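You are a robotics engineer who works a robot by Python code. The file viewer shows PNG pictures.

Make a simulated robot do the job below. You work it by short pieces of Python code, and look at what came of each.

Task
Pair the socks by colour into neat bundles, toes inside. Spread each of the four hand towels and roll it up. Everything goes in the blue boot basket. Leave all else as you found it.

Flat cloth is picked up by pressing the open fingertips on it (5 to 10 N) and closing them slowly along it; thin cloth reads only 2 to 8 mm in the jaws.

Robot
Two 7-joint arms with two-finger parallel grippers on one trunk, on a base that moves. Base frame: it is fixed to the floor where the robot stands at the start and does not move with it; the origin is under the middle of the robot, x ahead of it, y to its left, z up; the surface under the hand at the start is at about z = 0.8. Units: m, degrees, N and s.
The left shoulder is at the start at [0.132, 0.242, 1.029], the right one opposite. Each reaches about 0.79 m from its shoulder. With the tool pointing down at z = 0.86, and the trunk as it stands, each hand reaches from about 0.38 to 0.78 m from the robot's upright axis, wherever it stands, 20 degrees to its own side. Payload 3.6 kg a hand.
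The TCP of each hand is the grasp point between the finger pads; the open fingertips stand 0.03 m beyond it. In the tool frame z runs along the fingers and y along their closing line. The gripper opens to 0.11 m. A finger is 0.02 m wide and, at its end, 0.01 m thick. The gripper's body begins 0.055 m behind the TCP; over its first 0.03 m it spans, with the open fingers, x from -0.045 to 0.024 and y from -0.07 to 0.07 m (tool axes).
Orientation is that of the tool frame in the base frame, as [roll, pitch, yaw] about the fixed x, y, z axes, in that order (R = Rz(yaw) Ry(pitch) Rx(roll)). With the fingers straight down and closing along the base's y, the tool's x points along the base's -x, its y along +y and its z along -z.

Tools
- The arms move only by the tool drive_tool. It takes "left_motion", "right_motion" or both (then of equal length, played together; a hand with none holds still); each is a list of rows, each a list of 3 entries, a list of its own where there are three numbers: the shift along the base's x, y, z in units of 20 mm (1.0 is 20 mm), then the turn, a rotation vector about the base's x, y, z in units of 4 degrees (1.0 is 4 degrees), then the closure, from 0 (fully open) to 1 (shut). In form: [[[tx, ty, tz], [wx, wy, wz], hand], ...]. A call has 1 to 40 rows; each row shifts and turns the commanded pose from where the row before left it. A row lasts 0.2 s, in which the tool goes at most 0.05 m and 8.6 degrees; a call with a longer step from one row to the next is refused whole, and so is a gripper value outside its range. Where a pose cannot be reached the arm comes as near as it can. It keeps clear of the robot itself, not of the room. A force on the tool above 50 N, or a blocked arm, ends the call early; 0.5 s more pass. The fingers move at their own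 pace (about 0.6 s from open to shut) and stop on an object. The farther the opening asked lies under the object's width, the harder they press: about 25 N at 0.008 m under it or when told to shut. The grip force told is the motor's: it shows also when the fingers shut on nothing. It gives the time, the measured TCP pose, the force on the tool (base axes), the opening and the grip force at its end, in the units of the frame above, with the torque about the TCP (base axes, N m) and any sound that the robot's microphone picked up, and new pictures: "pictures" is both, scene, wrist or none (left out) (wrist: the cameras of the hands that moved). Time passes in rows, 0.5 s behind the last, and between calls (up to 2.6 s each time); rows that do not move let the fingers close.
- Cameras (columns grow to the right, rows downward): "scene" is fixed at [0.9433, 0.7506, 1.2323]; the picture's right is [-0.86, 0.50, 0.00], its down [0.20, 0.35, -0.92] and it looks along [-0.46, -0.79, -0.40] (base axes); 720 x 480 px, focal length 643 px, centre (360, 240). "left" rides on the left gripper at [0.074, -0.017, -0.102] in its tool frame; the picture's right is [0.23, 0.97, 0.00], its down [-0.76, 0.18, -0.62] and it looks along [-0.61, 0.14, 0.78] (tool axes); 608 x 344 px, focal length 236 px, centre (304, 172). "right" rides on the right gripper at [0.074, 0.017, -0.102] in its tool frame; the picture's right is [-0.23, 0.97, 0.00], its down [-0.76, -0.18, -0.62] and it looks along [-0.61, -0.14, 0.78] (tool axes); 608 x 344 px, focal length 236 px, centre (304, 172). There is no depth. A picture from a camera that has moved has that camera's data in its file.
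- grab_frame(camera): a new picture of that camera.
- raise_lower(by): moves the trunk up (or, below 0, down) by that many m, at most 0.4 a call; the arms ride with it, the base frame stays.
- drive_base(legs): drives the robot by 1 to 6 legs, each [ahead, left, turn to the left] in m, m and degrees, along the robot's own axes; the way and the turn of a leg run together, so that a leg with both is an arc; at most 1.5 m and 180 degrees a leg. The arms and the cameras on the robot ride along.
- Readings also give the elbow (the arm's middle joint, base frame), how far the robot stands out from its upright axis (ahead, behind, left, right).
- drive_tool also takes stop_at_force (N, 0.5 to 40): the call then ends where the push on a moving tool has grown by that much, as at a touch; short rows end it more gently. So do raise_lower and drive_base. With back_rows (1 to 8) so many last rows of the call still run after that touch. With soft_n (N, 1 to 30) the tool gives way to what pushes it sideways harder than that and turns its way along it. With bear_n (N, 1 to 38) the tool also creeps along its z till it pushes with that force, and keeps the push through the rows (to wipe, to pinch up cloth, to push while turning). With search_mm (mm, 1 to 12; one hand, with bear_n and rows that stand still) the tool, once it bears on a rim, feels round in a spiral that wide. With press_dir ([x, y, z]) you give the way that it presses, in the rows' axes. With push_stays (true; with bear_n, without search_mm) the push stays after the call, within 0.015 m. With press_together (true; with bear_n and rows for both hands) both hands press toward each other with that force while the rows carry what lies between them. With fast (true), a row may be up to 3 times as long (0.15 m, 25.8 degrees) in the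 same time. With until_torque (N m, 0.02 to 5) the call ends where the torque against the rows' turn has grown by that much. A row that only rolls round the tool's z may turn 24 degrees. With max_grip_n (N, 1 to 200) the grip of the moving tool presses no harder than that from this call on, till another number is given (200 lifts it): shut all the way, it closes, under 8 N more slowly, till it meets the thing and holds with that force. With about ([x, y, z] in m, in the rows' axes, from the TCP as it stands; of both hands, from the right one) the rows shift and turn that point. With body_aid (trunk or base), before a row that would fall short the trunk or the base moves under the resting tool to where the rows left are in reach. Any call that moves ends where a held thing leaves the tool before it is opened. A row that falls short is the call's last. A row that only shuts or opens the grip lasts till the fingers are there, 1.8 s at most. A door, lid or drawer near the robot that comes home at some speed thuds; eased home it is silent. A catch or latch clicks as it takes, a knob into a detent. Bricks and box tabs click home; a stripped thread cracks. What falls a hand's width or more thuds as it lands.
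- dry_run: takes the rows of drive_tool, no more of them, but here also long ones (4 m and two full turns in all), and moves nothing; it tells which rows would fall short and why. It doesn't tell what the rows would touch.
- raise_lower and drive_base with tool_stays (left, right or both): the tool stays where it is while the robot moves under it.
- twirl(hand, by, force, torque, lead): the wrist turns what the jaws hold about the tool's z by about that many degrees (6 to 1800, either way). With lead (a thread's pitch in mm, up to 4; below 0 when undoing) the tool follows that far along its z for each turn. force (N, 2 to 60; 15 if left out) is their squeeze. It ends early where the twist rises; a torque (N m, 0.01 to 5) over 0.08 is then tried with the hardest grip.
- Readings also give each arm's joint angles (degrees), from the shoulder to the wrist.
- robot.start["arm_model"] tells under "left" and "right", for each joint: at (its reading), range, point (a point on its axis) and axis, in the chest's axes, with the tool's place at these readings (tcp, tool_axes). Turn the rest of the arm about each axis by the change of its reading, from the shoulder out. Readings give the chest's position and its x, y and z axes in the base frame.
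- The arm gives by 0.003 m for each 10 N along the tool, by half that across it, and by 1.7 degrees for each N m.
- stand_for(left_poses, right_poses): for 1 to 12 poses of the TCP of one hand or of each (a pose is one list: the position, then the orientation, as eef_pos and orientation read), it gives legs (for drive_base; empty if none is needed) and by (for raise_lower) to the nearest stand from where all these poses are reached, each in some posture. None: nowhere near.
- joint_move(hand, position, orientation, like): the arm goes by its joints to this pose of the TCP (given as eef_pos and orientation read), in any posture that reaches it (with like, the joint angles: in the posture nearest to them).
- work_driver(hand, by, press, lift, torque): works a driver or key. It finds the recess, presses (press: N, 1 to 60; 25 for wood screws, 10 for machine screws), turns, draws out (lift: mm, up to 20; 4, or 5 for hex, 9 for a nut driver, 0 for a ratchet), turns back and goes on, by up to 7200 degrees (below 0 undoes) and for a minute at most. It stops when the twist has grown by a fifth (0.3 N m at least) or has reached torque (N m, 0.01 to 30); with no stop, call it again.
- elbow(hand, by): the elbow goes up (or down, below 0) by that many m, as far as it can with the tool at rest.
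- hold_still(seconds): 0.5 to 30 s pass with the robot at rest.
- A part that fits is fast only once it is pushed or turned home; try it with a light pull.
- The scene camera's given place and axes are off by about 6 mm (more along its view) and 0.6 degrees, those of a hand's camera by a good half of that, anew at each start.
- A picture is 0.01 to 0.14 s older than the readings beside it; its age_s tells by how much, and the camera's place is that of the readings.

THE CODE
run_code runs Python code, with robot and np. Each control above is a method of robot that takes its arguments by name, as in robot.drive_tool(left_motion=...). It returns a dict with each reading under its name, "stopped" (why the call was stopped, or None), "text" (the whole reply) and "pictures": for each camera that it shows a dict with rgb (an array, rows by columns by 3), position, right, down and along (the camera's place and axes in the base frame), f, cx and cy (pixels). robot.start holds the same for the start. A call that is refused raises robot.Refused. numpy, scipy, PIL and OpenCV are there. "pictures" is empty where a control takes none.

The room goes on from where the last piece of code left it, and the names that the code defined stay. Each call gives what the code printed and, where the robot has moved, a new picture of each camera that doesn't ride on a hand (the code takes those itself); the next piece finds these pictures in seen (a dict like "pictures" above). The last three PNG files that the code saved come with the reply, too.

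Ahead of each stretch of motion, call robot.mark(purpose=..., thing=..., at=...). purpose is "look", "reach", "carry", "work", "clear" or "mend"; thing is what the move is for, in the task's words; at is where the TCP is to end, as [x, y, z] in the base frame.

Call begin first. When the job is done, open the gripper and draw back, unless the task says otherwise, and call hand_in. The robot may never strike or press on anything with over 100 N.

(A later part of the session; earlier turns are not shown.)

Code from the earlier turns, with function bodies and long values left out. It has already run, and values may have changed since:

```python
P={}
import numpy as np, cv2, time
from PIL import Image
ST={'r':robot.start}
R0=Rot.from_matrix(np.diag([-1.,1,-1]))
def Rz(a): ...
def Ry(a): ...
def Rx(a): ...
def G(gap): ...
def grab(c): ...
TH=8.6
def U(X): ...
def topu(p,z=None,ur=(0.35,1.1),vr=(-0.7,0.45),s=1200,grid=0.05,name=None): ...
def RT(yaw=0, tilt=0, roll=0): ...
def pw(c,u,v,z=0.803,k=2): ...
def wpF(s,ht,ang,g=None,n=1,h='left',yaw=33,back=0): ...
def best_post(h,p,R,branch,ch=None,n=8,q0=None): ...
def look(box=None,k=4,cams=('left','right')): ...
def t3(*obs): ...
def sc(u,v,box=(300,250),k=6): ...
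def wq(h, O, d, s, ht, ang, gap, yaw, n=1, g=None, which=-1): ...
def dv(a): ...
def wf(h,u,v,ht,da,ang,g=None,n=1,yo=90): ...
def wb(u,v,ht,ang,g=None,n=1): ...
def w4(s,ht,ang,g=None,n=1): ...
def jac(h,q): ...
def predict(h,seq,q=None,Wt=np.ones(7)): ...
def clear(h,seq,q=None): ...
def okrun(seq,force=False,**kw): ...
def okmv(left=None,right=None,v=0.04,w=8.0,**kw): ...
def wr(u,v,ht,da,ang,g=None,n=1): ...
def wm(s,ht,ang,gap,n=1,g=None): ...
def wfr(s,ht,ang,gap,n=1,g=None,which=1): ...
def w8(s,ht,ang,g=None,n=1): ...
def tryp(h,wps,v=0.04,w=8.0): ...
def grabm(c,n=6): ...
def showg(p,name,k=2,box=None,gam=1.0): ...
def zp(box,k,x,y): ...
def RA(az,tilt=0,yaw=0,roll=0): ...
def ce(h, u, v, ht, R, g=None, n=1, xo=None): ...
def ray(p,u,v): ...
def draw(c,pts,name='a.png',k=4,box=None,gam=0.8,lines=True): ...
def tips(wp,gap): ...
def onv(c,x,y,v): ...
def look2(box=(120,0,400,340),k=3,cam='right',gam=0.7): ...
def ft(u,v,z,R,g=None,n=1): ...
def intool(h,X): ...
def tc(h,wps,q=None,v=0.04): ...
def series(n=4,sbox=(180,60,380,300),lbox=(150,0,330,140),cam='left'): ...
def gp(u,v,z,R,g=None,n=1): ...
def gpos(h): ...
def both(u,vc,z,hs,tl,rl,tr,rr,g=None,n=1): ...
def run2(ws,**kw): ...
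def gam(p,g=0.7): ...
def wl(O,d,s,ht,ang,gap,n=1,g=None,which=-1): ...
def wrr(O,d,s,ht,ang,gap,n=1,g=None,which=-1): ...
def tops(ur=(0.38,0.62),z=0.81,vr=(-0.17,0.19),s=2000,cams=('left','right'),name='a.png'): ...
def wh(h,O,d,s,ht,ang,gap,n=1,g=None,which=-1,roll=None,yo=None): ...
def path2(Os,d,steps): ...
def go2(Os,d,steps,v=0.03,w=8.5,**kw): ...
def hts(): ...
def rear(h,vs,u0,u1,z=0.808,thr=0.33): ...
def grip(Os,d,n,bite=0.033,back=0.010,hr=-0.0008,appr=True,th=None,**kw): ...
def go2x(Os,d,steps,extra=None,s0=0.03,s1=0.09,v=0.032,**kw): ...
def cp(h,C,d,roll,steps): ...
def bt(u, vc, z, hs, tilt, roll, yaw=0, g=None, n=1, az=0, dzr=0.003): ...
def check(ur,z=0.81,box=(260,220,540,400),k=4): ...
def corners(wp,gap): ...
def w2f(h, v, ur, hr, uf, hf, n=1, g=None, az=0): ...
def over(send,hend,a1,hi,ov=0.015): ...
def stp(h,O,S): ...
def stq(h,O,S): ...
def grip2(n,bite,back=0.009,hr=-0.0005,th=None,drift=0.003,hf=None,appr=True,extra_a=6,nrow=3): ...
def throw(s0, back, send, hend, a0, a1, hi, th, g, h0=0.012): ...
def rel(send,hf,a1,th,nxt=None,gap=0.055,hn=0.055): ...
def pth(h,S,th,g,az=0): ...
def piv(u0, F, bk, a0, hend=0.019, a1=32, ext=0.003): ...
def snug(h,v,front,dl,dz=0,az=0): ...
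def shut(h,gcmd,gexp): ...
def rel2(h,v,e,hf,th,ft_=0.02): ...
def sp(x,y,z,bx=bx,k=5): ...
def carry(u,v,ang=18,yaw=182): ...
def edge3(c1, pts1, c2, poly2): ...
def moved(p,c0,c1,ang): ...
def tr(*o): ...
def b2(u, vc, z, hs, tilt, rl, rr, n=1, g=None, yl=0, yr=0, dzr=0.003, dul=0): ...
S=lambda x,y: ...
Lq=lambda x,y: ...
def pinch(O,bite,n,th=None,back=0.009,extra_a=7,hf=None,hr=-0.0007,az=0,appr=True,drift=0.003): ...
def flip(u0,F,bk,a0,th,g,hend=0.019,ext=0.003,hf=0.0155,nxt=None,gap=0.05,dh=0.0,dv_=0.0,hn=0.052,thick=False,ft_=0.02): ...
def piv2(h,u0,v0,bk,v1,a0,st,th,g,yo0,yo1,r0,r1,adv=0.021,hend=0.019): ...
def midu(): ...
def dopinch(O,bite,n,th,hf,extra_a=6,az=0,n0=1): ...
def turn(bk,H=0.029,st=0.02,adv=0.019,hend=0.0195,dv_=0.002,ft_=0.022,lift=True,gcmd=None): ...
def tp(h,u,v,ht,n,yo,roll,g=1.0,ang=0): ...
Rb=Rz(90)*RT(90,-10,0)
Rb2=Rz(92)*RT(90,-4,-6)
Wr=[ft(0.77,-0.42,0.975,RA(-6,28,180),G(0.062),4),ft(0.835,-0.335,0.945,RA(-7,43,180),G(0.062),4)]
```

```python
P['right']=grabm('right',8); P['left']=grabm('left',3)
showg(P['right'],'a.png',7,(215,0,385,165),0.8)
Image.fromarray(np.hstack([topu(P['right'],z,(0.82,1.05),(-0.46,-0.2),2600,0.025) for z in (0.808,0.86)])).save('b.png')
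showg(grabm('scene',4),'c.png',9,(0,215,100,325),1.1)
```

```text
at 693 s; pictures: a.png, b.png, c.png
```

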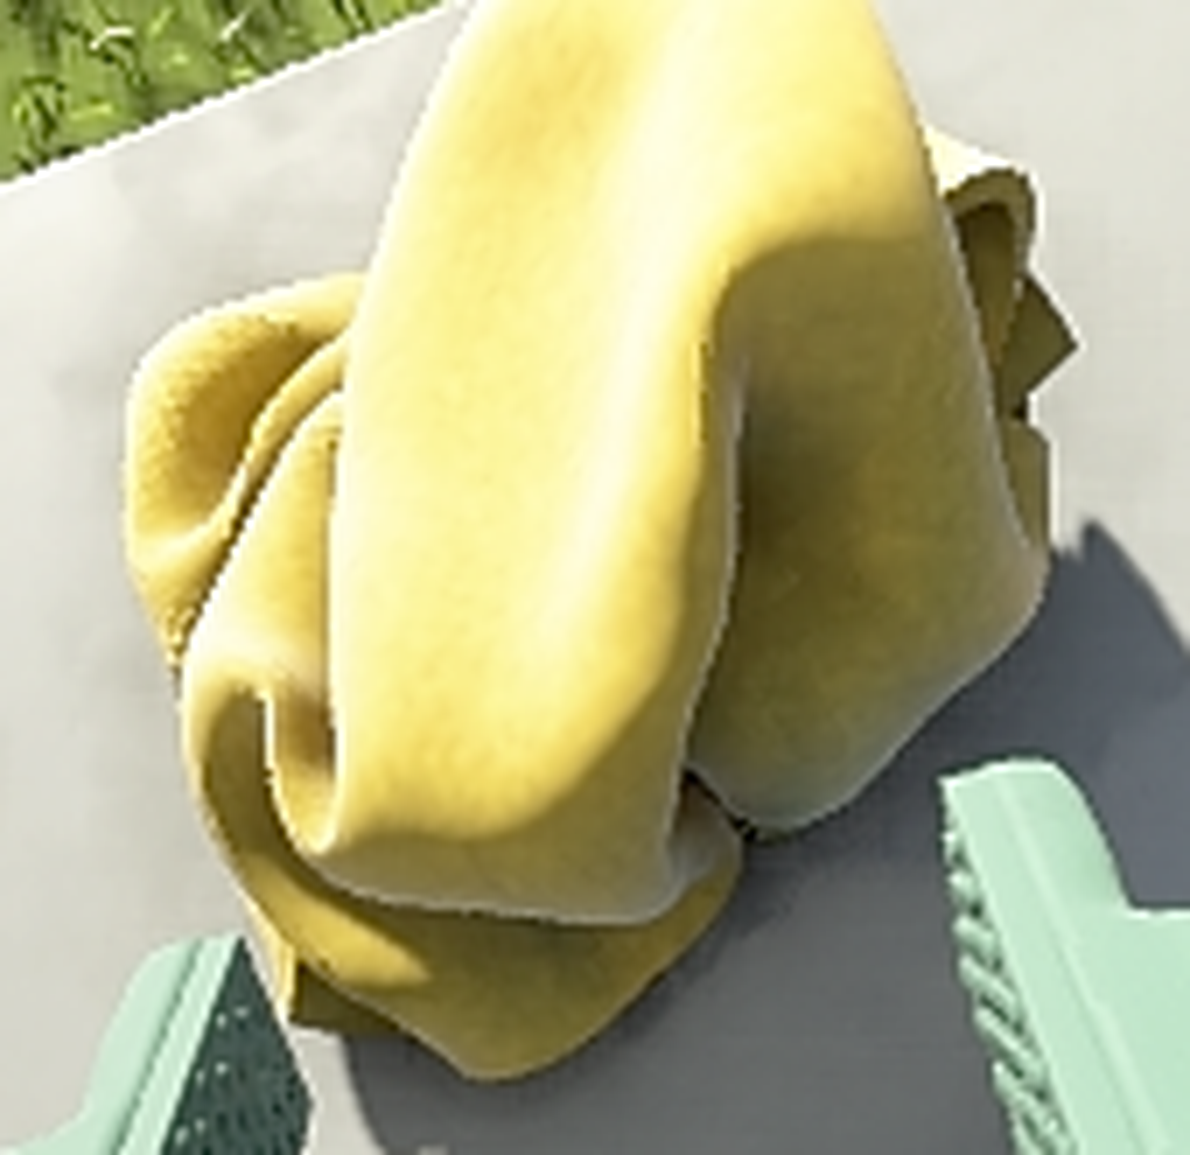

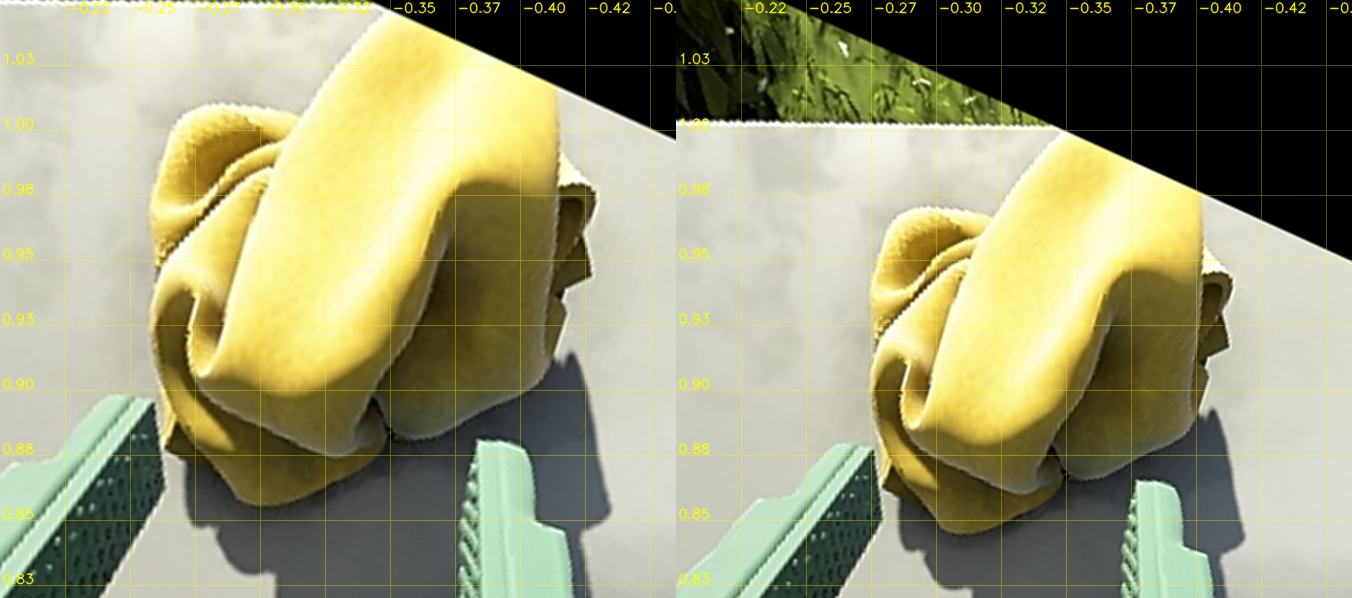

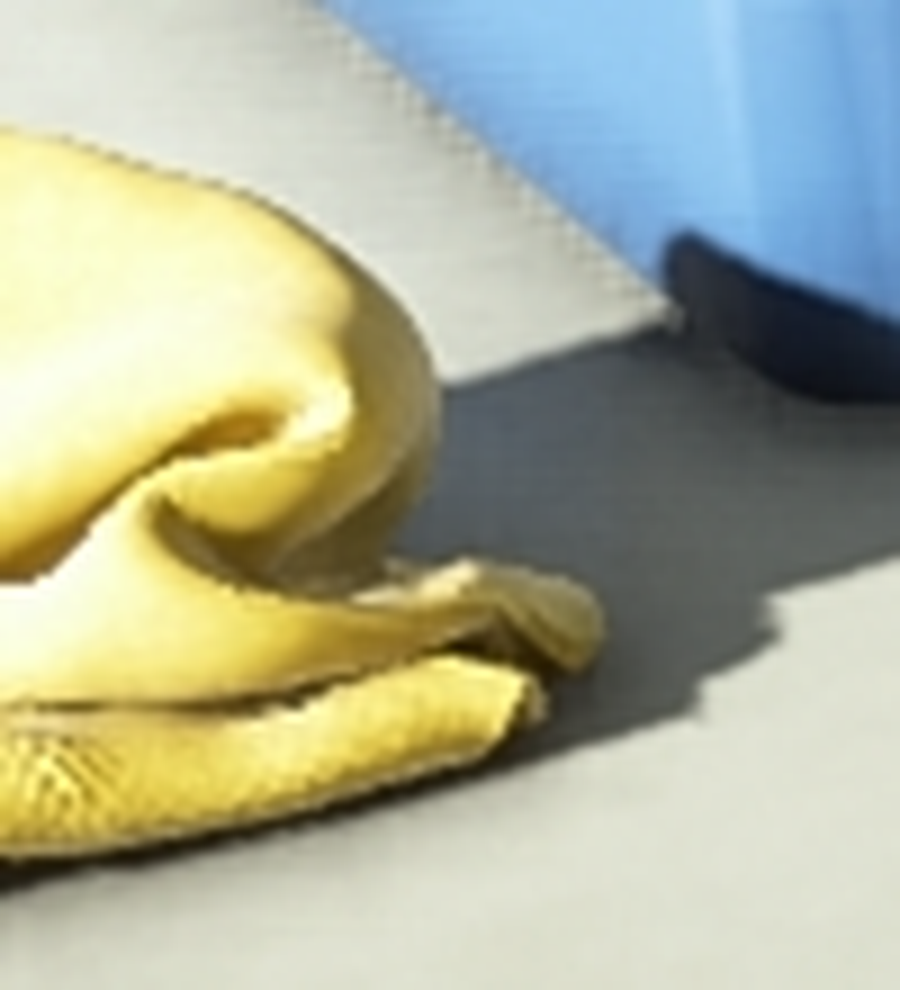

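```python
P['scene']=grabm('scene',3)
for x,y in [(0,229.5),(22,235),(39,246),(48.5,260)]: print(onv('scene',x,y,-0.33),onv('scene',x,y,-0.35))
print(t3(('scene',345/9,215+415/9),('right',215+330/7,850/7)), t3(('scene',150/9,215+500/9),('right',215+250/7,680/7)))
for z in (0.86,0.87,0.88): print(pw('right',215+590/7,620/7,z,1).round(3),pw('right',215+660/7,330/7,z,1).round(3))
```

```text
[ 0.917 -0.33   0.898] [ 0.914 -0.35   0.891]
[ 0.892 -0.33   0.883] [ 0.888 -0.35   0.876]
[ 0.873 -0.33   0.862] [ 0.87  -0.35   0.854]
[ 0.865 -0.33   0.837] [ 0.861 -0.35   0.829]
(array([ 0.886 , -0.2909,  0.8561]), np.float64(0.0006)) (array([ 0.9158, -0.2854,  0.8531]), np.float64(0.0012))
[ 0.904 -0.338  0.86 ] [ 0.941 -0.36   0.86 ]
[ 0.899 -0.338  0.87 ] [ 0.935 -0.359  0.87 ]
[ 0.895 -0.339  0.88 ] [ 0.929 -0.359  0.88 ]
at 693 s; pictures: none, as the robot has not moved
```

```python
Rg=RA(-20,43,180)
Wr=[ft(0.875,-0.326,0.90,Rg,G(0.068),3),ft(0.908,-0.337,0.858,Rg,G(0.068),3),ft(0.908,-0.337,0.858,Rg,1.0,4)]
robot.mark(purpose='reach',thing='yellow hand towel',at=list(Wr[-1][0]))
okmv(right=Wr,v=0.035)
if ST['r']['right_finger_gap']>0.002:
    Wr=[ft(0.875,-0.30,0.97,RA(-10,50,180),None,4),ft(0.79,-0.18,1.12,RA(15,62,180),None,5),ft(0.68,-0.04,1.23,RA(40,70,180),None,6)]
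    robot.mark(purpose='work',thing='yellow hand towel, lift it to hang',at=list(Wr[-1][0]))
    okmv(right=Wr,v=0.045)
for c in ['scene','left','right']: P[c]=grabm(c,2)
showg(P['scene'],'b.png',2,None,0.8); showg(P['left'],'a.png',2,None,0.8)
```

```text
right clear {'table': np.float64(0.159), 'basket': np.float64(0.097), 'tray': np.float64(0.629)} elbow zmin 1.035
DRY 10 every row is in reach
t=697.2 stopped=None
 right: [0.9281, -0.193, 0.8791] [179.3, -43.2, -10.6] F=[0.3, -0.7, 0.4] gap=0.008 gf=22.4 q=[111.6, 27.7, -99.2, 52.3, -136.0, 66.6, 37.0]
 right joints allow a turn about the tool's z of: [150.0, -220.0]
right clear {'table': np.float64(0.181), 'basket': np.float64(0.111), 'tray': np.float64(0.63)} elbow zmin 1.052
DRY 15 every row is in reach
t=700.9 stopped=None
 right: [0.659, 0.041, 1.2409] [-179.3, -69.8, 47.8] F=[0.4, -1.6, -0.7] gap=0.0078 gf=21.5 q=[140.5, 35.5, -77.0, 99.7, -114.0, 65.2, 21.1]
 right joints allow a turn about the tool's z of: [180.0, -200.0]
at 701 s; pictures: scene, b.png, a.png
```

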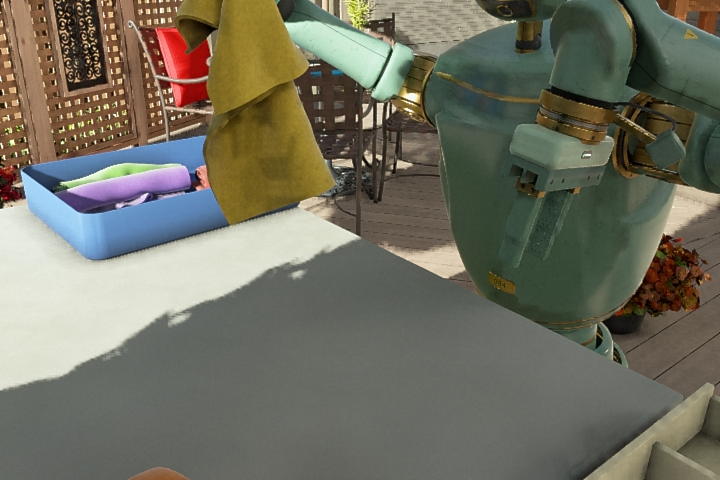

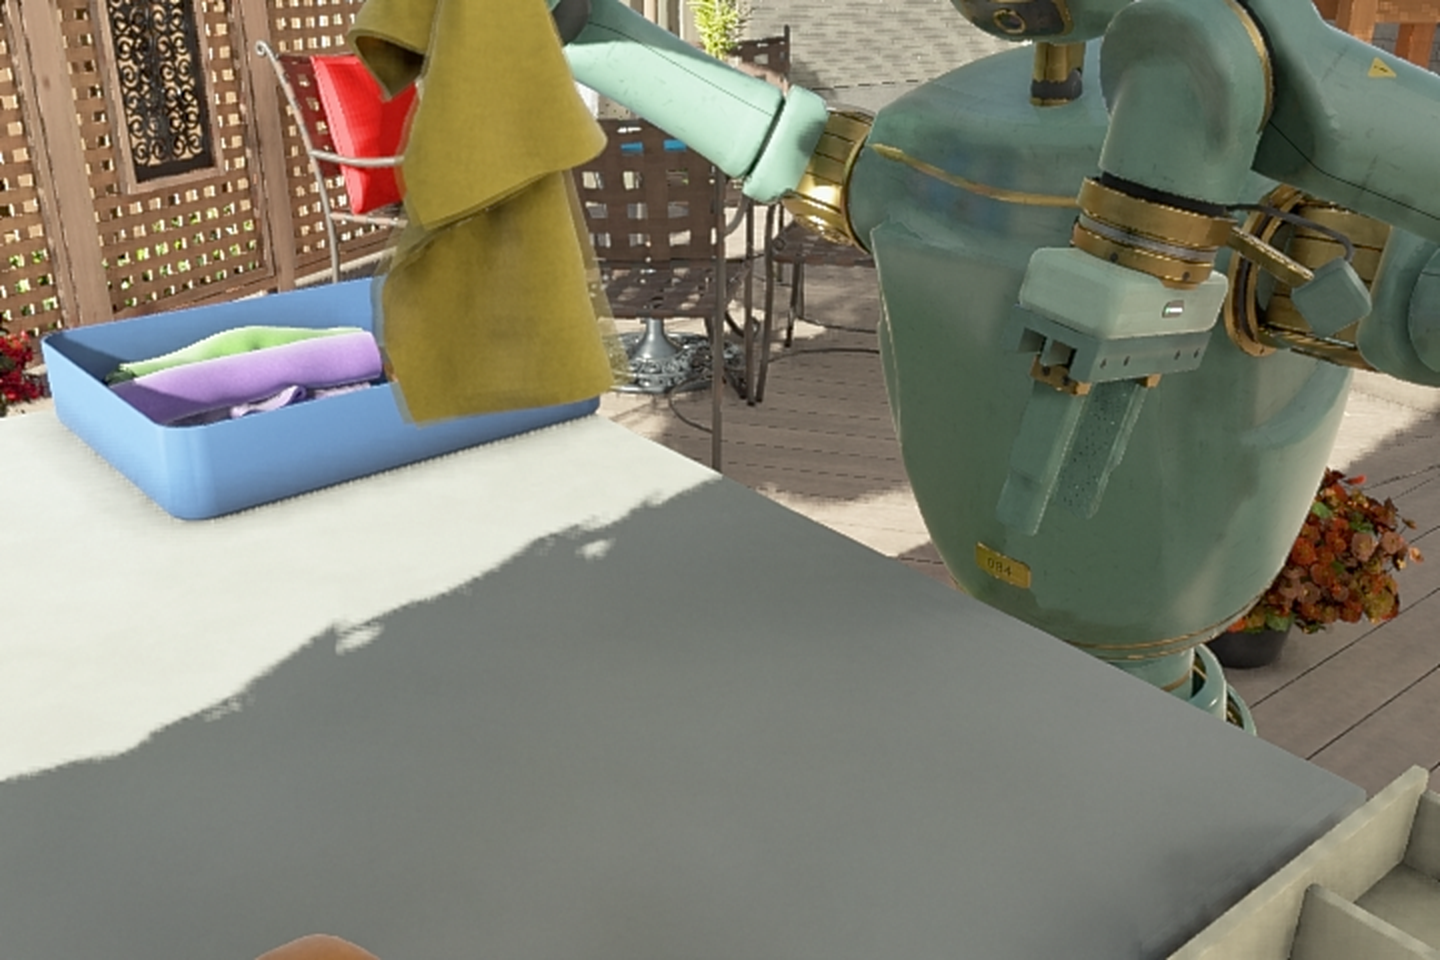

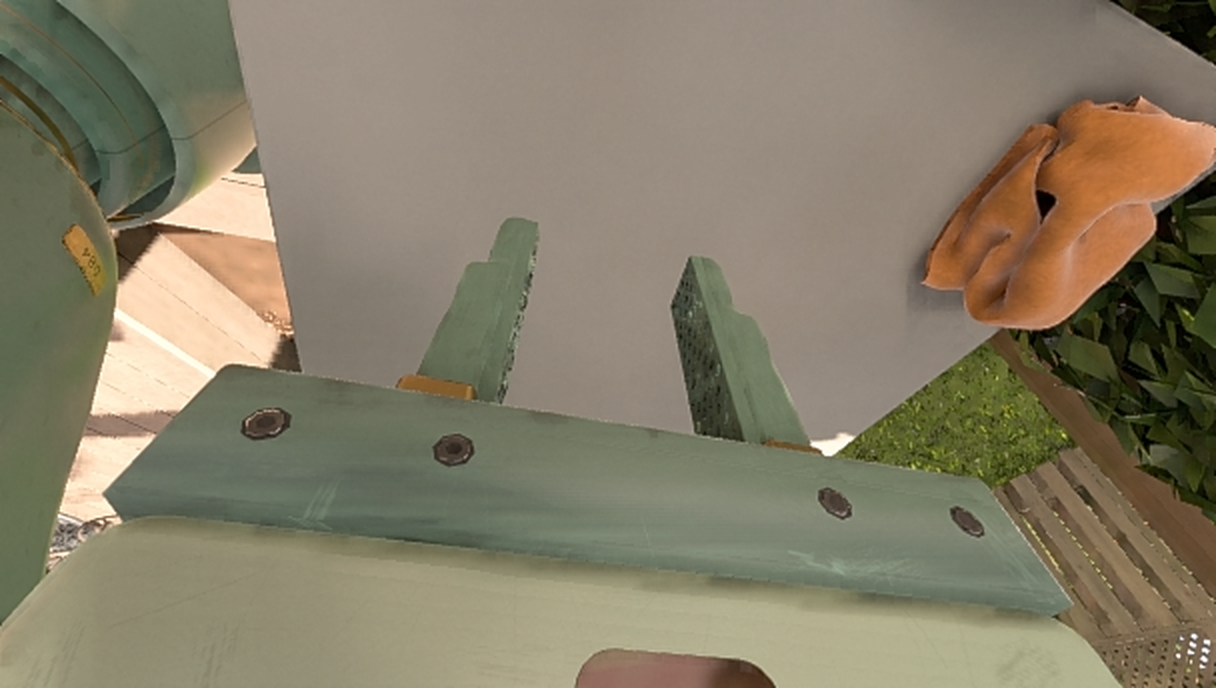

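```python
print(onv('scene',207,211,-0.02),onv('scene',310,195,0.0))
Wr=[ft(0.635,0.065,1.13,RA(48,68,180),None,5),ft(0.615,0.04,1.075,RA(50,64,180),None,2),ft(0.60,-0.06,0.965,RA(52,55,180),None,4),ft(0.595,-0.15,0.875,RA(55,45,180),None,4)]
Wl=[ft(0.55,0.255,0.965,RT(-86,10,-8),G(0.045),5),ft(0.55,0.25,0.96,RT(-86,10,-8),G(0.045),2),ft(0.56,0.21,0.94,RT(-86,8,-8),G(0.045),4),ft(0.57,0.17,0.92,RT(-86,5,-8),G(0.045),4)]
tc('right',Wr)
robot.mark(purpose='work',thing='yellow hand towel, lay a corner out',at=list(Wr[-1][0]))
okmv(right=Wr,v=0.04)
for c in ['scene','left','right']: P[c]=grabm(c,2)
showg(P['scene'],'b.png',3,(120,130,560,420),0.8); showg(P['left'],'a.png',2,None,0.8)
Image.fromarray(topu(gam(P['scene']),0.805,(0.42,0.85),(-0.25,0.2),1800,0.05)).save('c.png')
```

```text
[ 0.757 -0.02   0.98 ] [0.633 0.    0.977]
{'table': 0.171, 'basket': 0.101, 'tray': 0.526} ez 1.045 q [ 117.   65.  -99.  131. -111.   50.    1.] err 0.0
right clear {'table': np.float64(0.171), 'basket': np.float64(0.101), 'tray': np.float64(0.526)} elbow zmin 1.045
DRY 15 every row is in reach
t=705.2 stopped=None
 right: [0.6014, -0.0787, 0.8958] [-179.5, -45.1, 63.5] F=[0.0, -0.8, 0.0] gap=0.0078 gf=21.4 q=[114.7, 65.6, -96.2, 130.6, -111.0, 50.7, 0.2]
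 right joints allow a turn about the tool's z of: [180.0, -180.0]
at 705 s; pictures: scene, b.png, a.png, c.png
```

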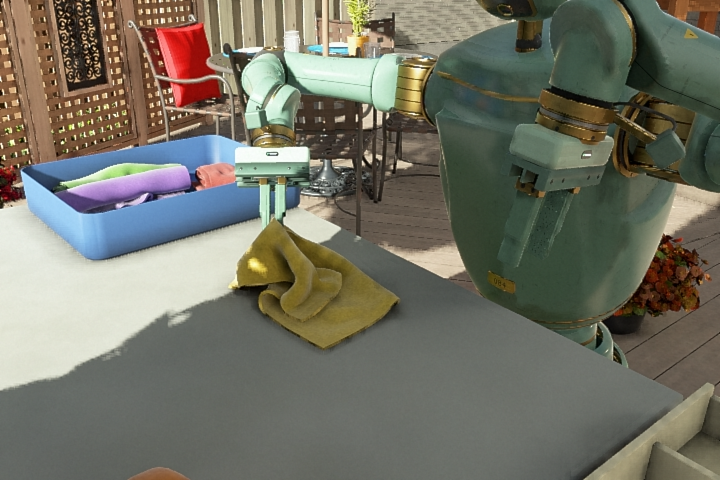

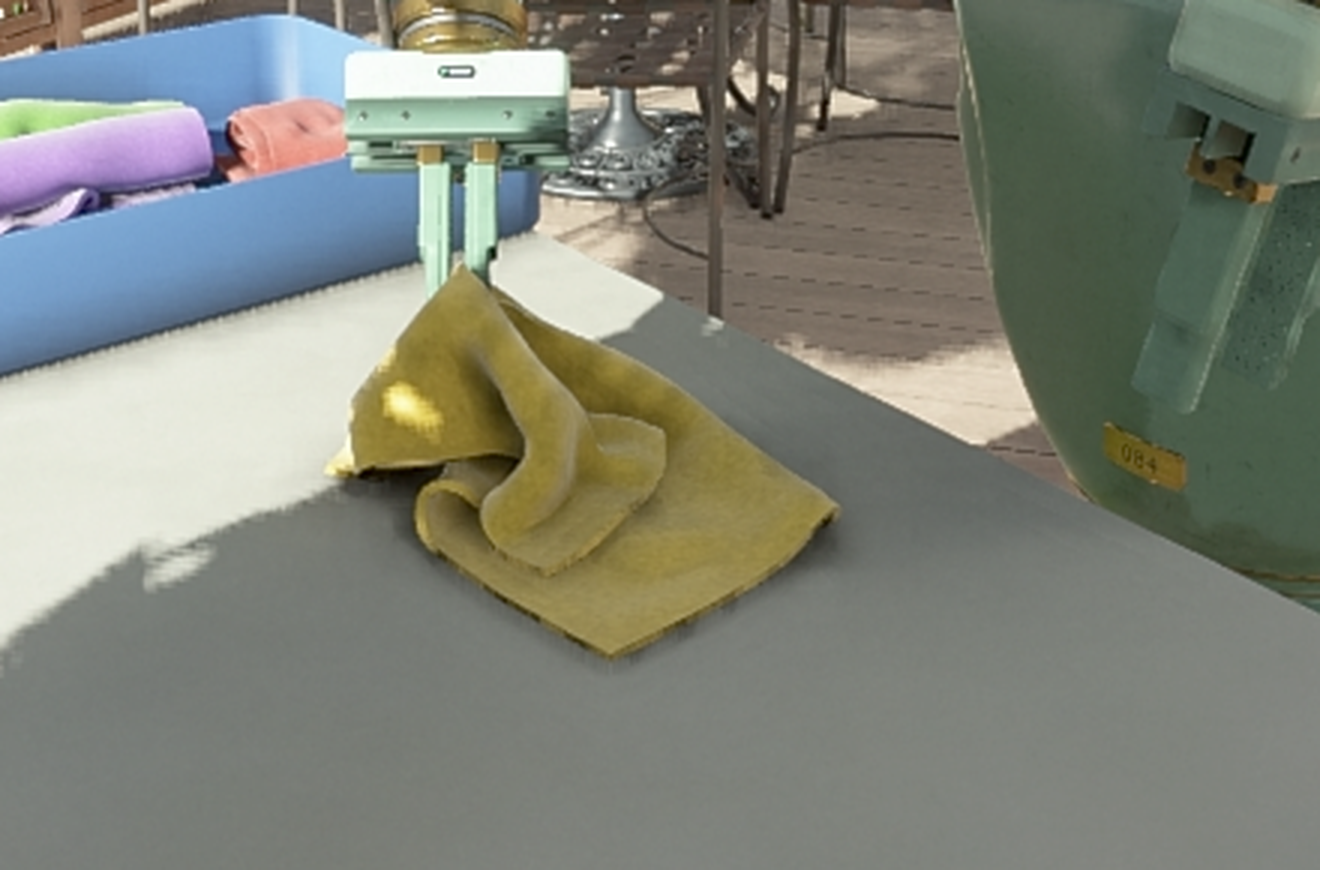

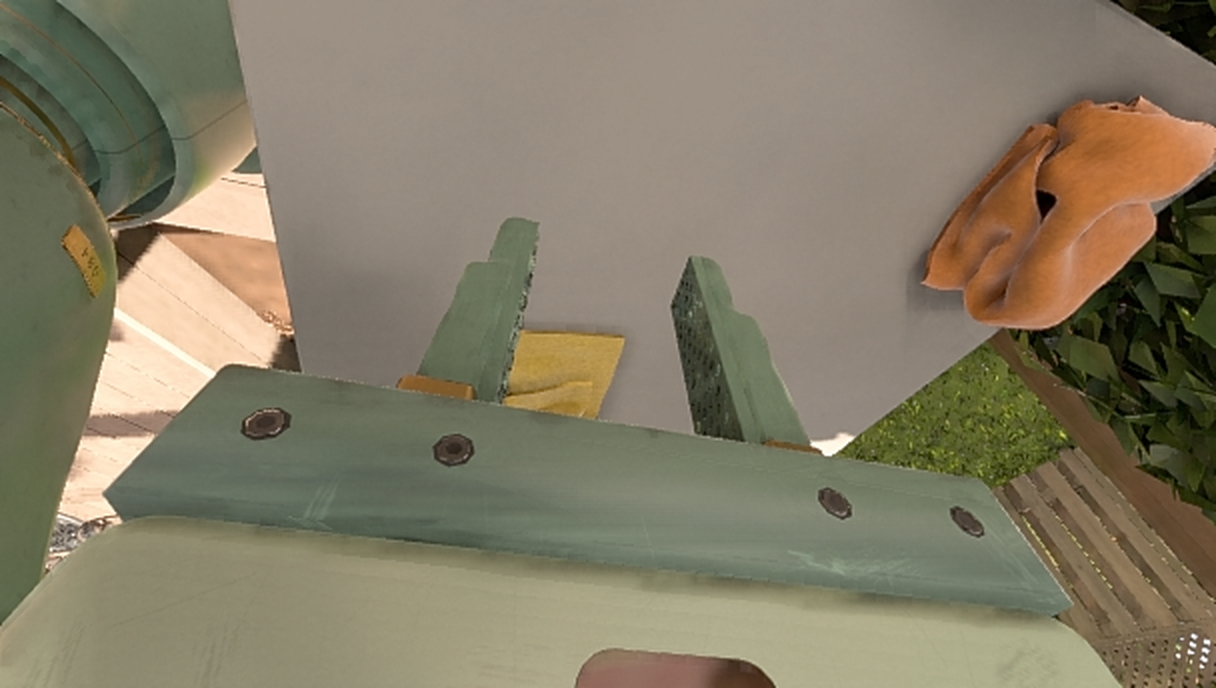

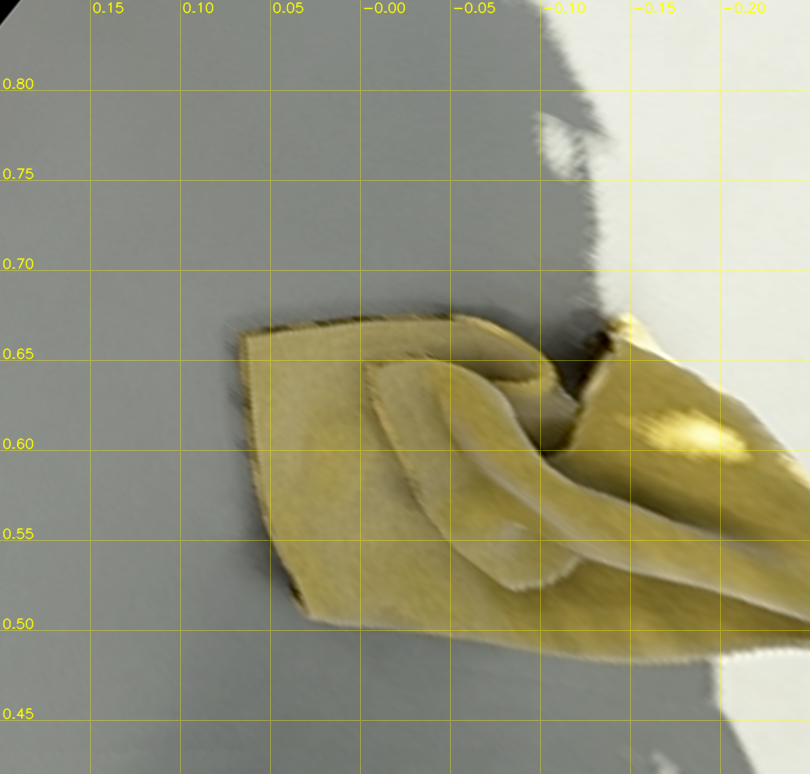

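```python
K0=np.array([0.664,0.064])
Rk=Rz(-130)*RT(-90,3,0)
Wr=[ft(0.595,-0.172,0.845,RA(55,42,180),None,2),ft(0.595,-0.174,0.848,RA(55,42,180),G(0.04),2),ft(0.595,-0.175,0.915,RA(45,36,180),G(0.04),3),ft(0.635,-0.04,0.915,RT(175,8,8),G(0.04),7),ft(0.657,0.056,0.862,Rk,G(0.04),6)]
tc('right',Wr)
robot.mark(purpose='reach',thing='yellow hand towel, first corner',at=list(Wr[-1][0]))
okmv(right=Wr,v=0.04)
for c in ['scene','left','right']: P[c]=grabm(c,3)
showg(P['right'],'a.png',2,None,0.8)
Image.fromarray(np.hstack([topu(gam(P[c]),0.804,(0.59,0.72),(0.0,0.13),4000,0.01) for c in ('scene','right')])).save('c.png')
showg(P['scene'],'b.png',3,(120,130,560,420),0.8)
```

```text
{'table': 0.149, 'basket': 0.081, 'tray': 0.329} ez 1.033 q [ 121.  -10. -102.   53. -106.  109.   65.] err 0.0
right clear {'table': np.float64(0.149), 'basket': np.float64(0.081), 'tray': np.float64(0.329)} elbow zmin 1.033
DRY 20 every row is in reach
t=710.0 stopped=None
 right: [0.6427, 0.1552, 0.8922] [176.5, 0.2, -31.5] F=[-0.5, 0.0, 0.0] gap=0.0403 gf=0.0 q=[121.6, -10.6, -102.4, 51.7, -105.2, 109.6, 64.7]
 right joints allow a turn about the tool's z of: [110.0, -230.0]
at 710 s; pictures: scene, a.png, c.png, b.png
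```

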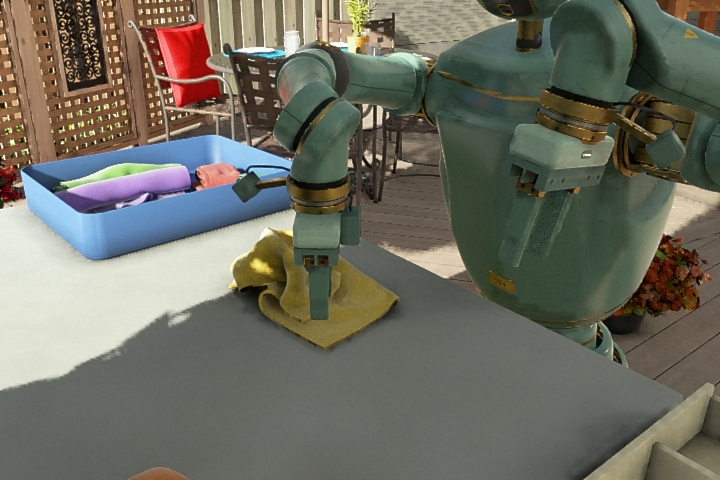

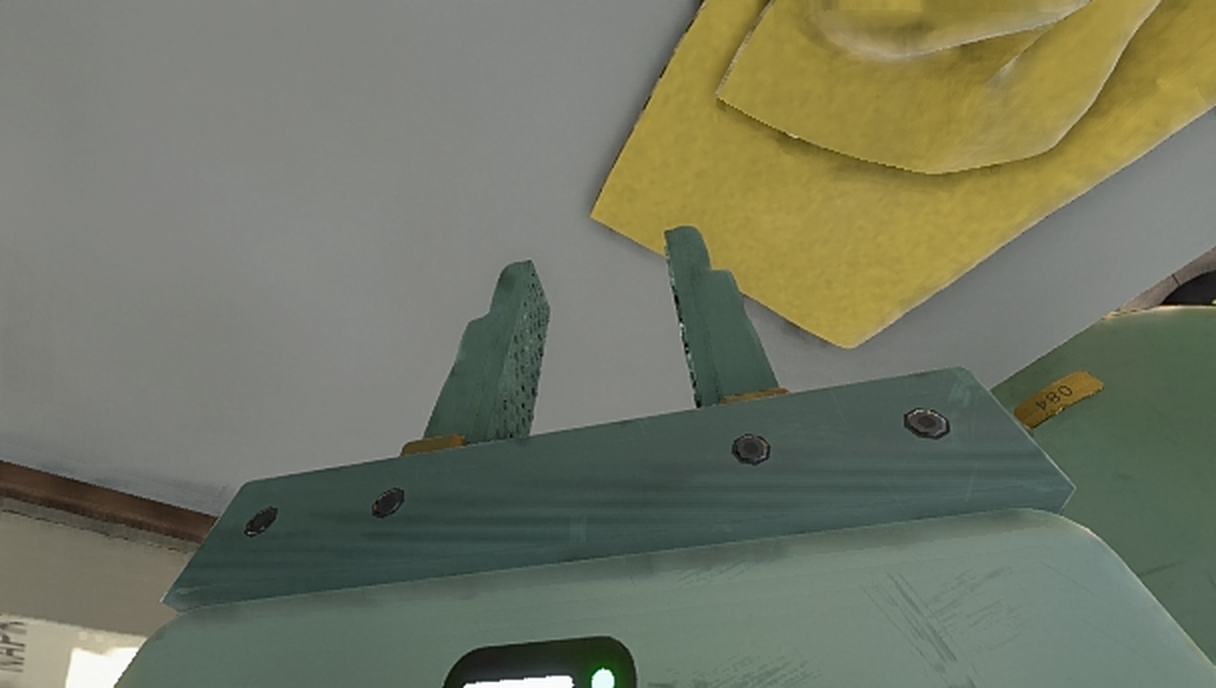

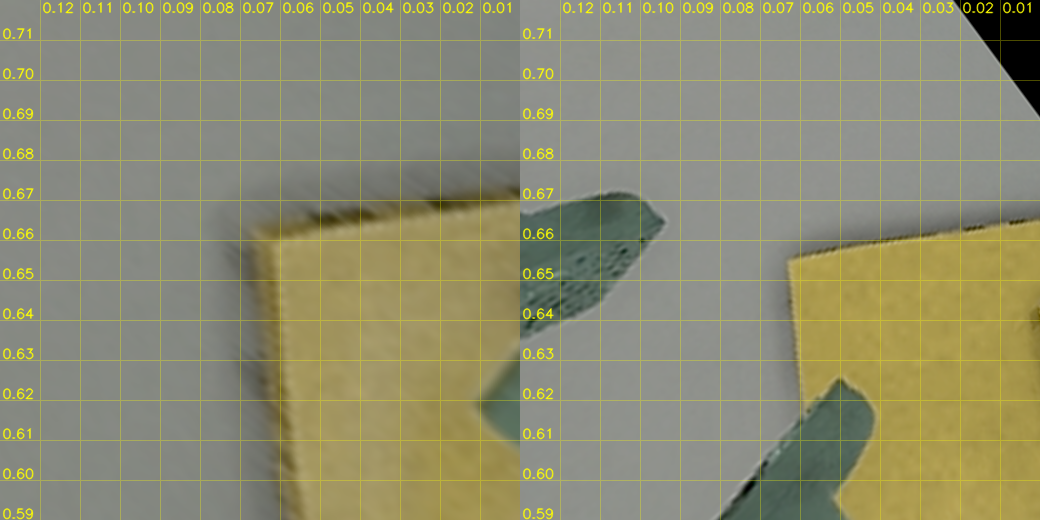

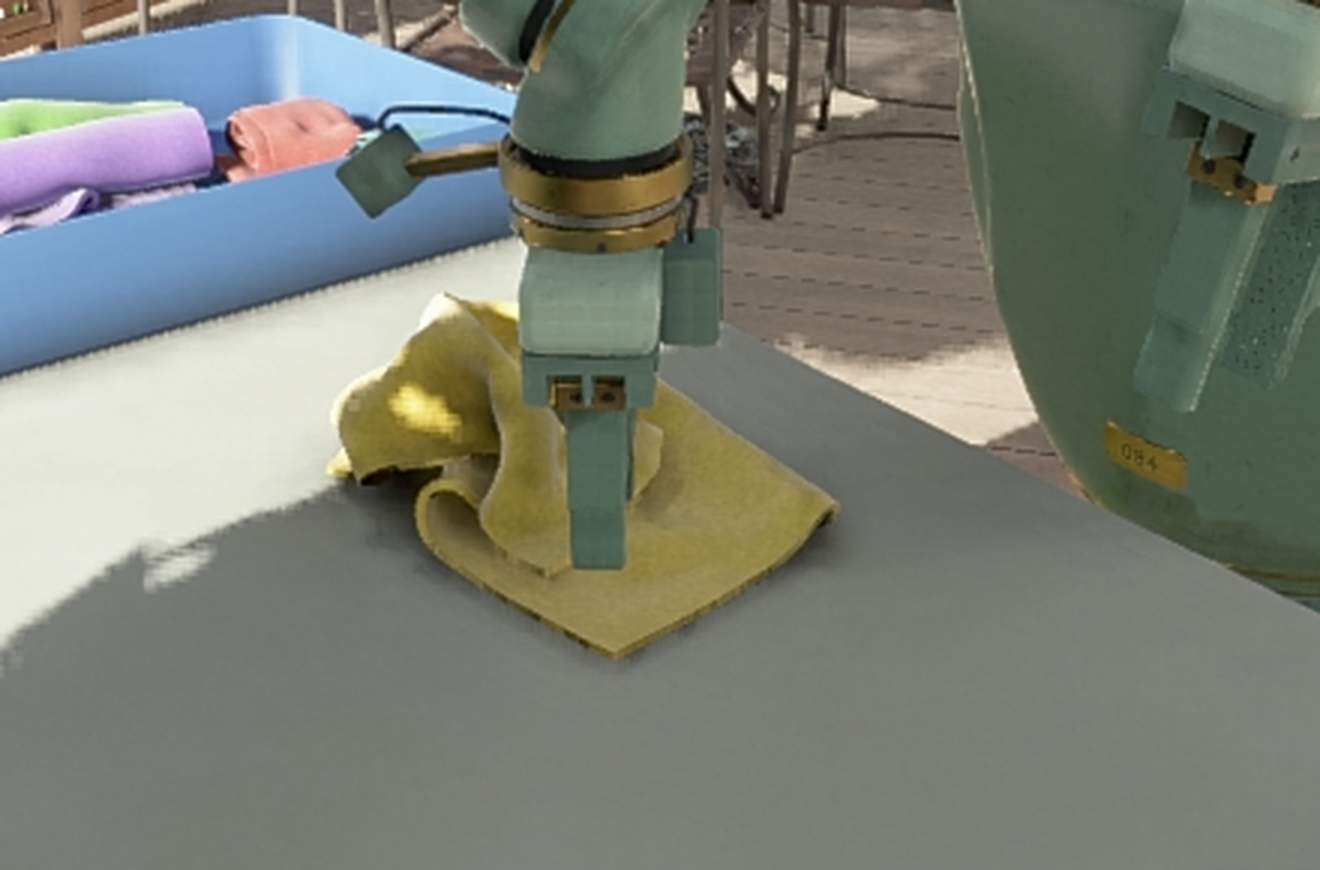

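```python
def corner_pinch(h,tip,az,yo,bite=0.028,back=0.009,z0=0.0,side=0.0):
    d=dv(az); O=np.array(tip)+side*dv(az+90)[:2]; gap=bite+back
    f=lambda s,ht,a,g,n,gc=None: wh(h,O,d,s,ht+z0,a,g,n,gc,1,roll=0,yo=yo)
    A=[f(bite,0.022,-3,gap,2),f(bite,0.0035,-3,gap,2)]
    B=[f(bite,0.0035,-3,gap,4),f(bite-0.001,0.0035,-5,gap*0.55,4),f(bite-0.002,0.0035,-7,0.008,4),f(bite-0.002,0.0035,-7,0.004,2,1.0)]
    return A,B
A,B=corner_pinch('right',(0.656,0.0622),232,-90,side=-0.002)
okmv(right=A,v=0.03)
okmv(right=B,v=0.03,bear_n=5)
hts()
for c in ['scene','right']: P[c]=grabm(c,2)
showg(P['right'],'a.png',5,(200,40,420,220),0.8); showg(P['scene'],'b.png',7,(250,260,410,380),0.8)
```

```text
right clear {'table': np.float64(0.166), 'basket': np.float64(0.168), 'tray': np.float64(0.301)} elbow zmin 1.059
DRY 4 every row is in reach
t=711.1 stopped=None
 right: [0.6337, 0.1537, 0.8366] [177.1, -0.1, -29.5] F=[-0.4, 0.5, 0.6] gap=0.0374 gf=0.1 q=[115.9, -8.3, -103.0, 58.3, -107.6, 102.3, 70.7]
 right joints allow a turn about the tool's z of: [100.0, -240.0]
right clear {'table': np.float64(0.165), 'basket': np.float64(0.168), 'tray': np.float64(0.298)} elbow zmin 1.06
DRY 14 every row is in reach
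t=714.3 stopped=None
 right: [0.6271, 0.143, 0.8353] [173.3, -0.1, -29.3] F=[0.2, 1.8, 4.5] gap=0.0032 gf=24.6 q=[116.6, -8.7, -104.8, 58.3, -106.8, 105.9, 68.5]
 right joints allow a turn about the tool's z of: [110.0, -240.0]
left rear [0.5386 0.2481 0.1602] front [0.5828 0.2524 0.1673]
right rear [0.6383 0.0436 0.0017] front [0.6403 0.0461 0.0013]
at 714 s; pictures: scene, a.png, b.png
```

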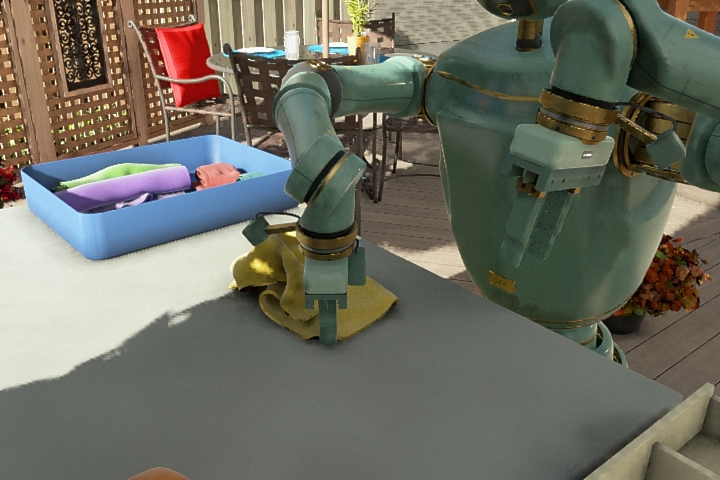

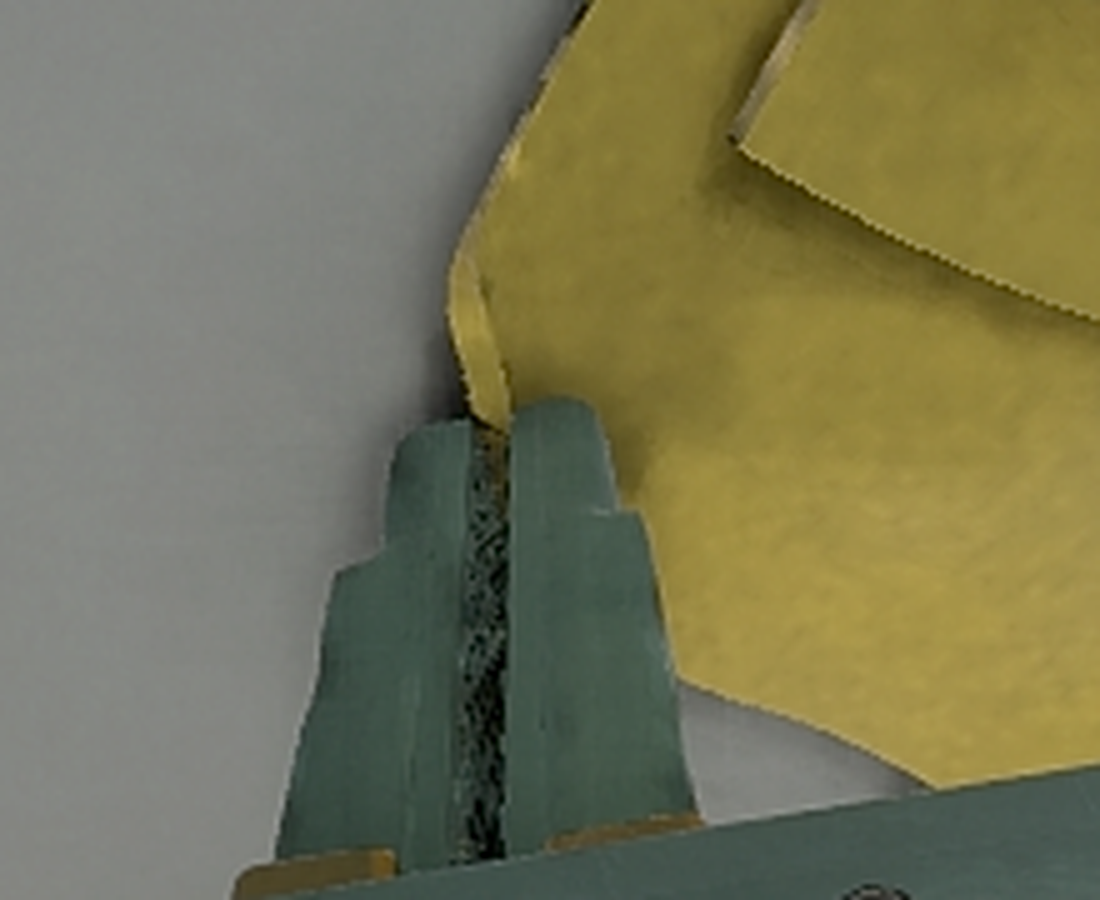

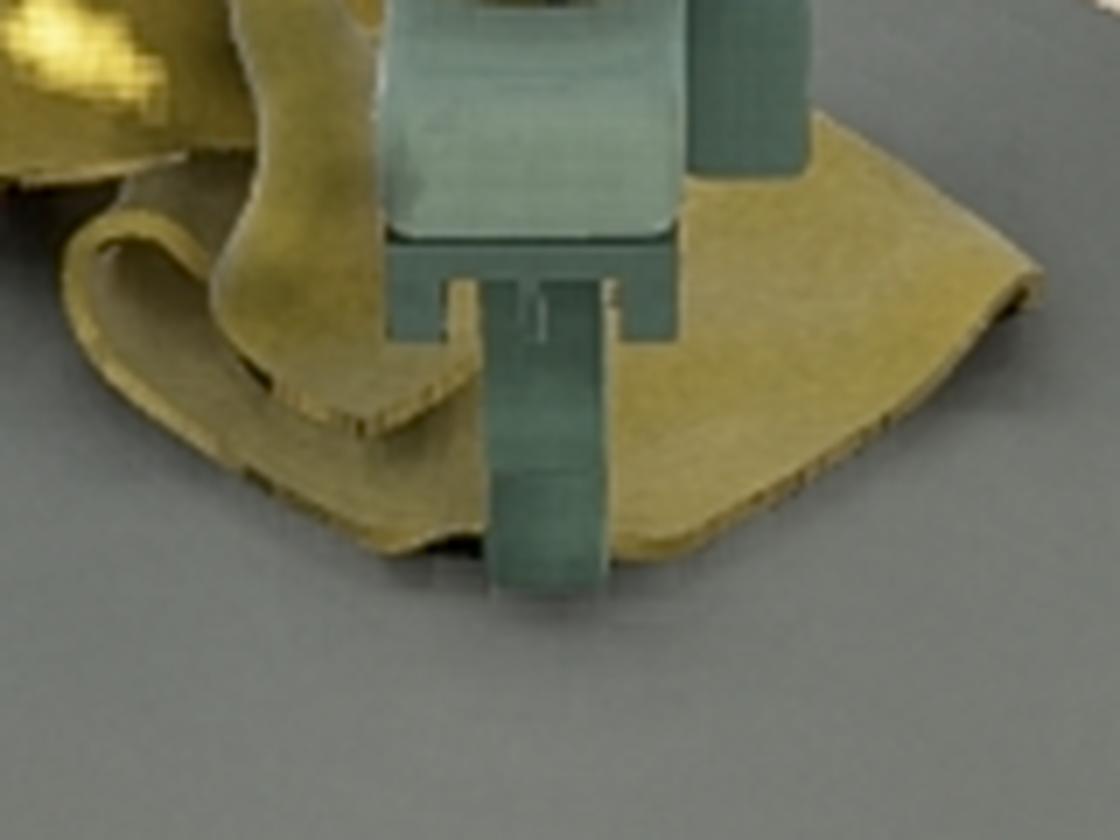

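```python
RR=lambda tilt,roll,yr=0: Rz(TH)*Rz(yr)*Ry(-tilt)*Rx(roll)*Rz(90)*R0
RLf=lambda tilt,roll,yl=0: Rz(TH)*Rz(yl)*Ry(-tilt)*Rx(-roll)*Rz(-90)*R0
Wr=[ft(0.635,0.025,0.88,RT(133,0,3),None,3),ft(0.63,-0.03,1.07,RR(10,22,20),None,6),ft(0.65,-0.05,1.29,RR(26,40),None,7)]
Wl=[ft(0.57,0.25,0.98,RT(-88,8,-18),G(0.045),3),ft(0.60,0.235,1.02,RA(-88,45,0),G(0.045),6),ft(0.635,0.17,1.05,RA(-88,64,0),G(0.045),7)]
tc('right',Wr); tc('left',Wl)
robot.mark(purpose='work',thing='yellow hand towel, hang it from a corner',at=list(Wr[-1][0]))
okmv(left=Wl,right=Wr,v=0.04)
for c in ['scene','left','right']: P[c]=grab(c)
showg(P['left'],'a.png',2,None,0.8); showg(P['scene'],'b.png',3,(120,0,480,380),0.8); showg(P['right'],'c.png',2,None,0.8)
```

```text
{'table': 0.19, 'basket': 0.164, 'tray': 0.327} ez 1.077 q [148.  18. -71.  54. -96. 109. 100.] err 0.0
{'table': 0.176, 'basket': 0.584, 'tray': 0.106} ez 1.024 q [103.  58. -60.  92. 164. -89. -25.] err 0.0
left clear {'table': np.float64(0.176), 'basket': np.float64(0.584), 'tray': np.float64(0.106)} elbow zmin 1.024
right clear {'table': np.float64(0.19), 'basket': np.float64(0.164), 'tray': np.float64(0.327)} elbow zmin 1.077
DRY 16 every row is in reach
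t=717.9 stopped=None
 left: [0.5977, 0.2895, 1.0631] [179.7, 64.0, 100.6] F=[-0.9, -1.3, -1.2] gap=0.0449 gf=0.0 q=[103.9, 59.0, -61.2, 92.2, 164.1, -87.6, -25.3]
 right: [0.643, 0.0264, 1.309] [-147.8, 35.4, -61.1] F=[-0.2, -0.8, -0.6] gap=0.0025 gf=25.4 q=[148.5, 18.4, -71.9, 54.3, -95.5, 108.4, 99.6]
 left joints allow a turn about the tool's z of: [210.0, -190.0] | right joints allow a turn about the tool's z of: [70.0, -270.0]
at 718 s; pictures: scene, a.png, b.png, c.png
```

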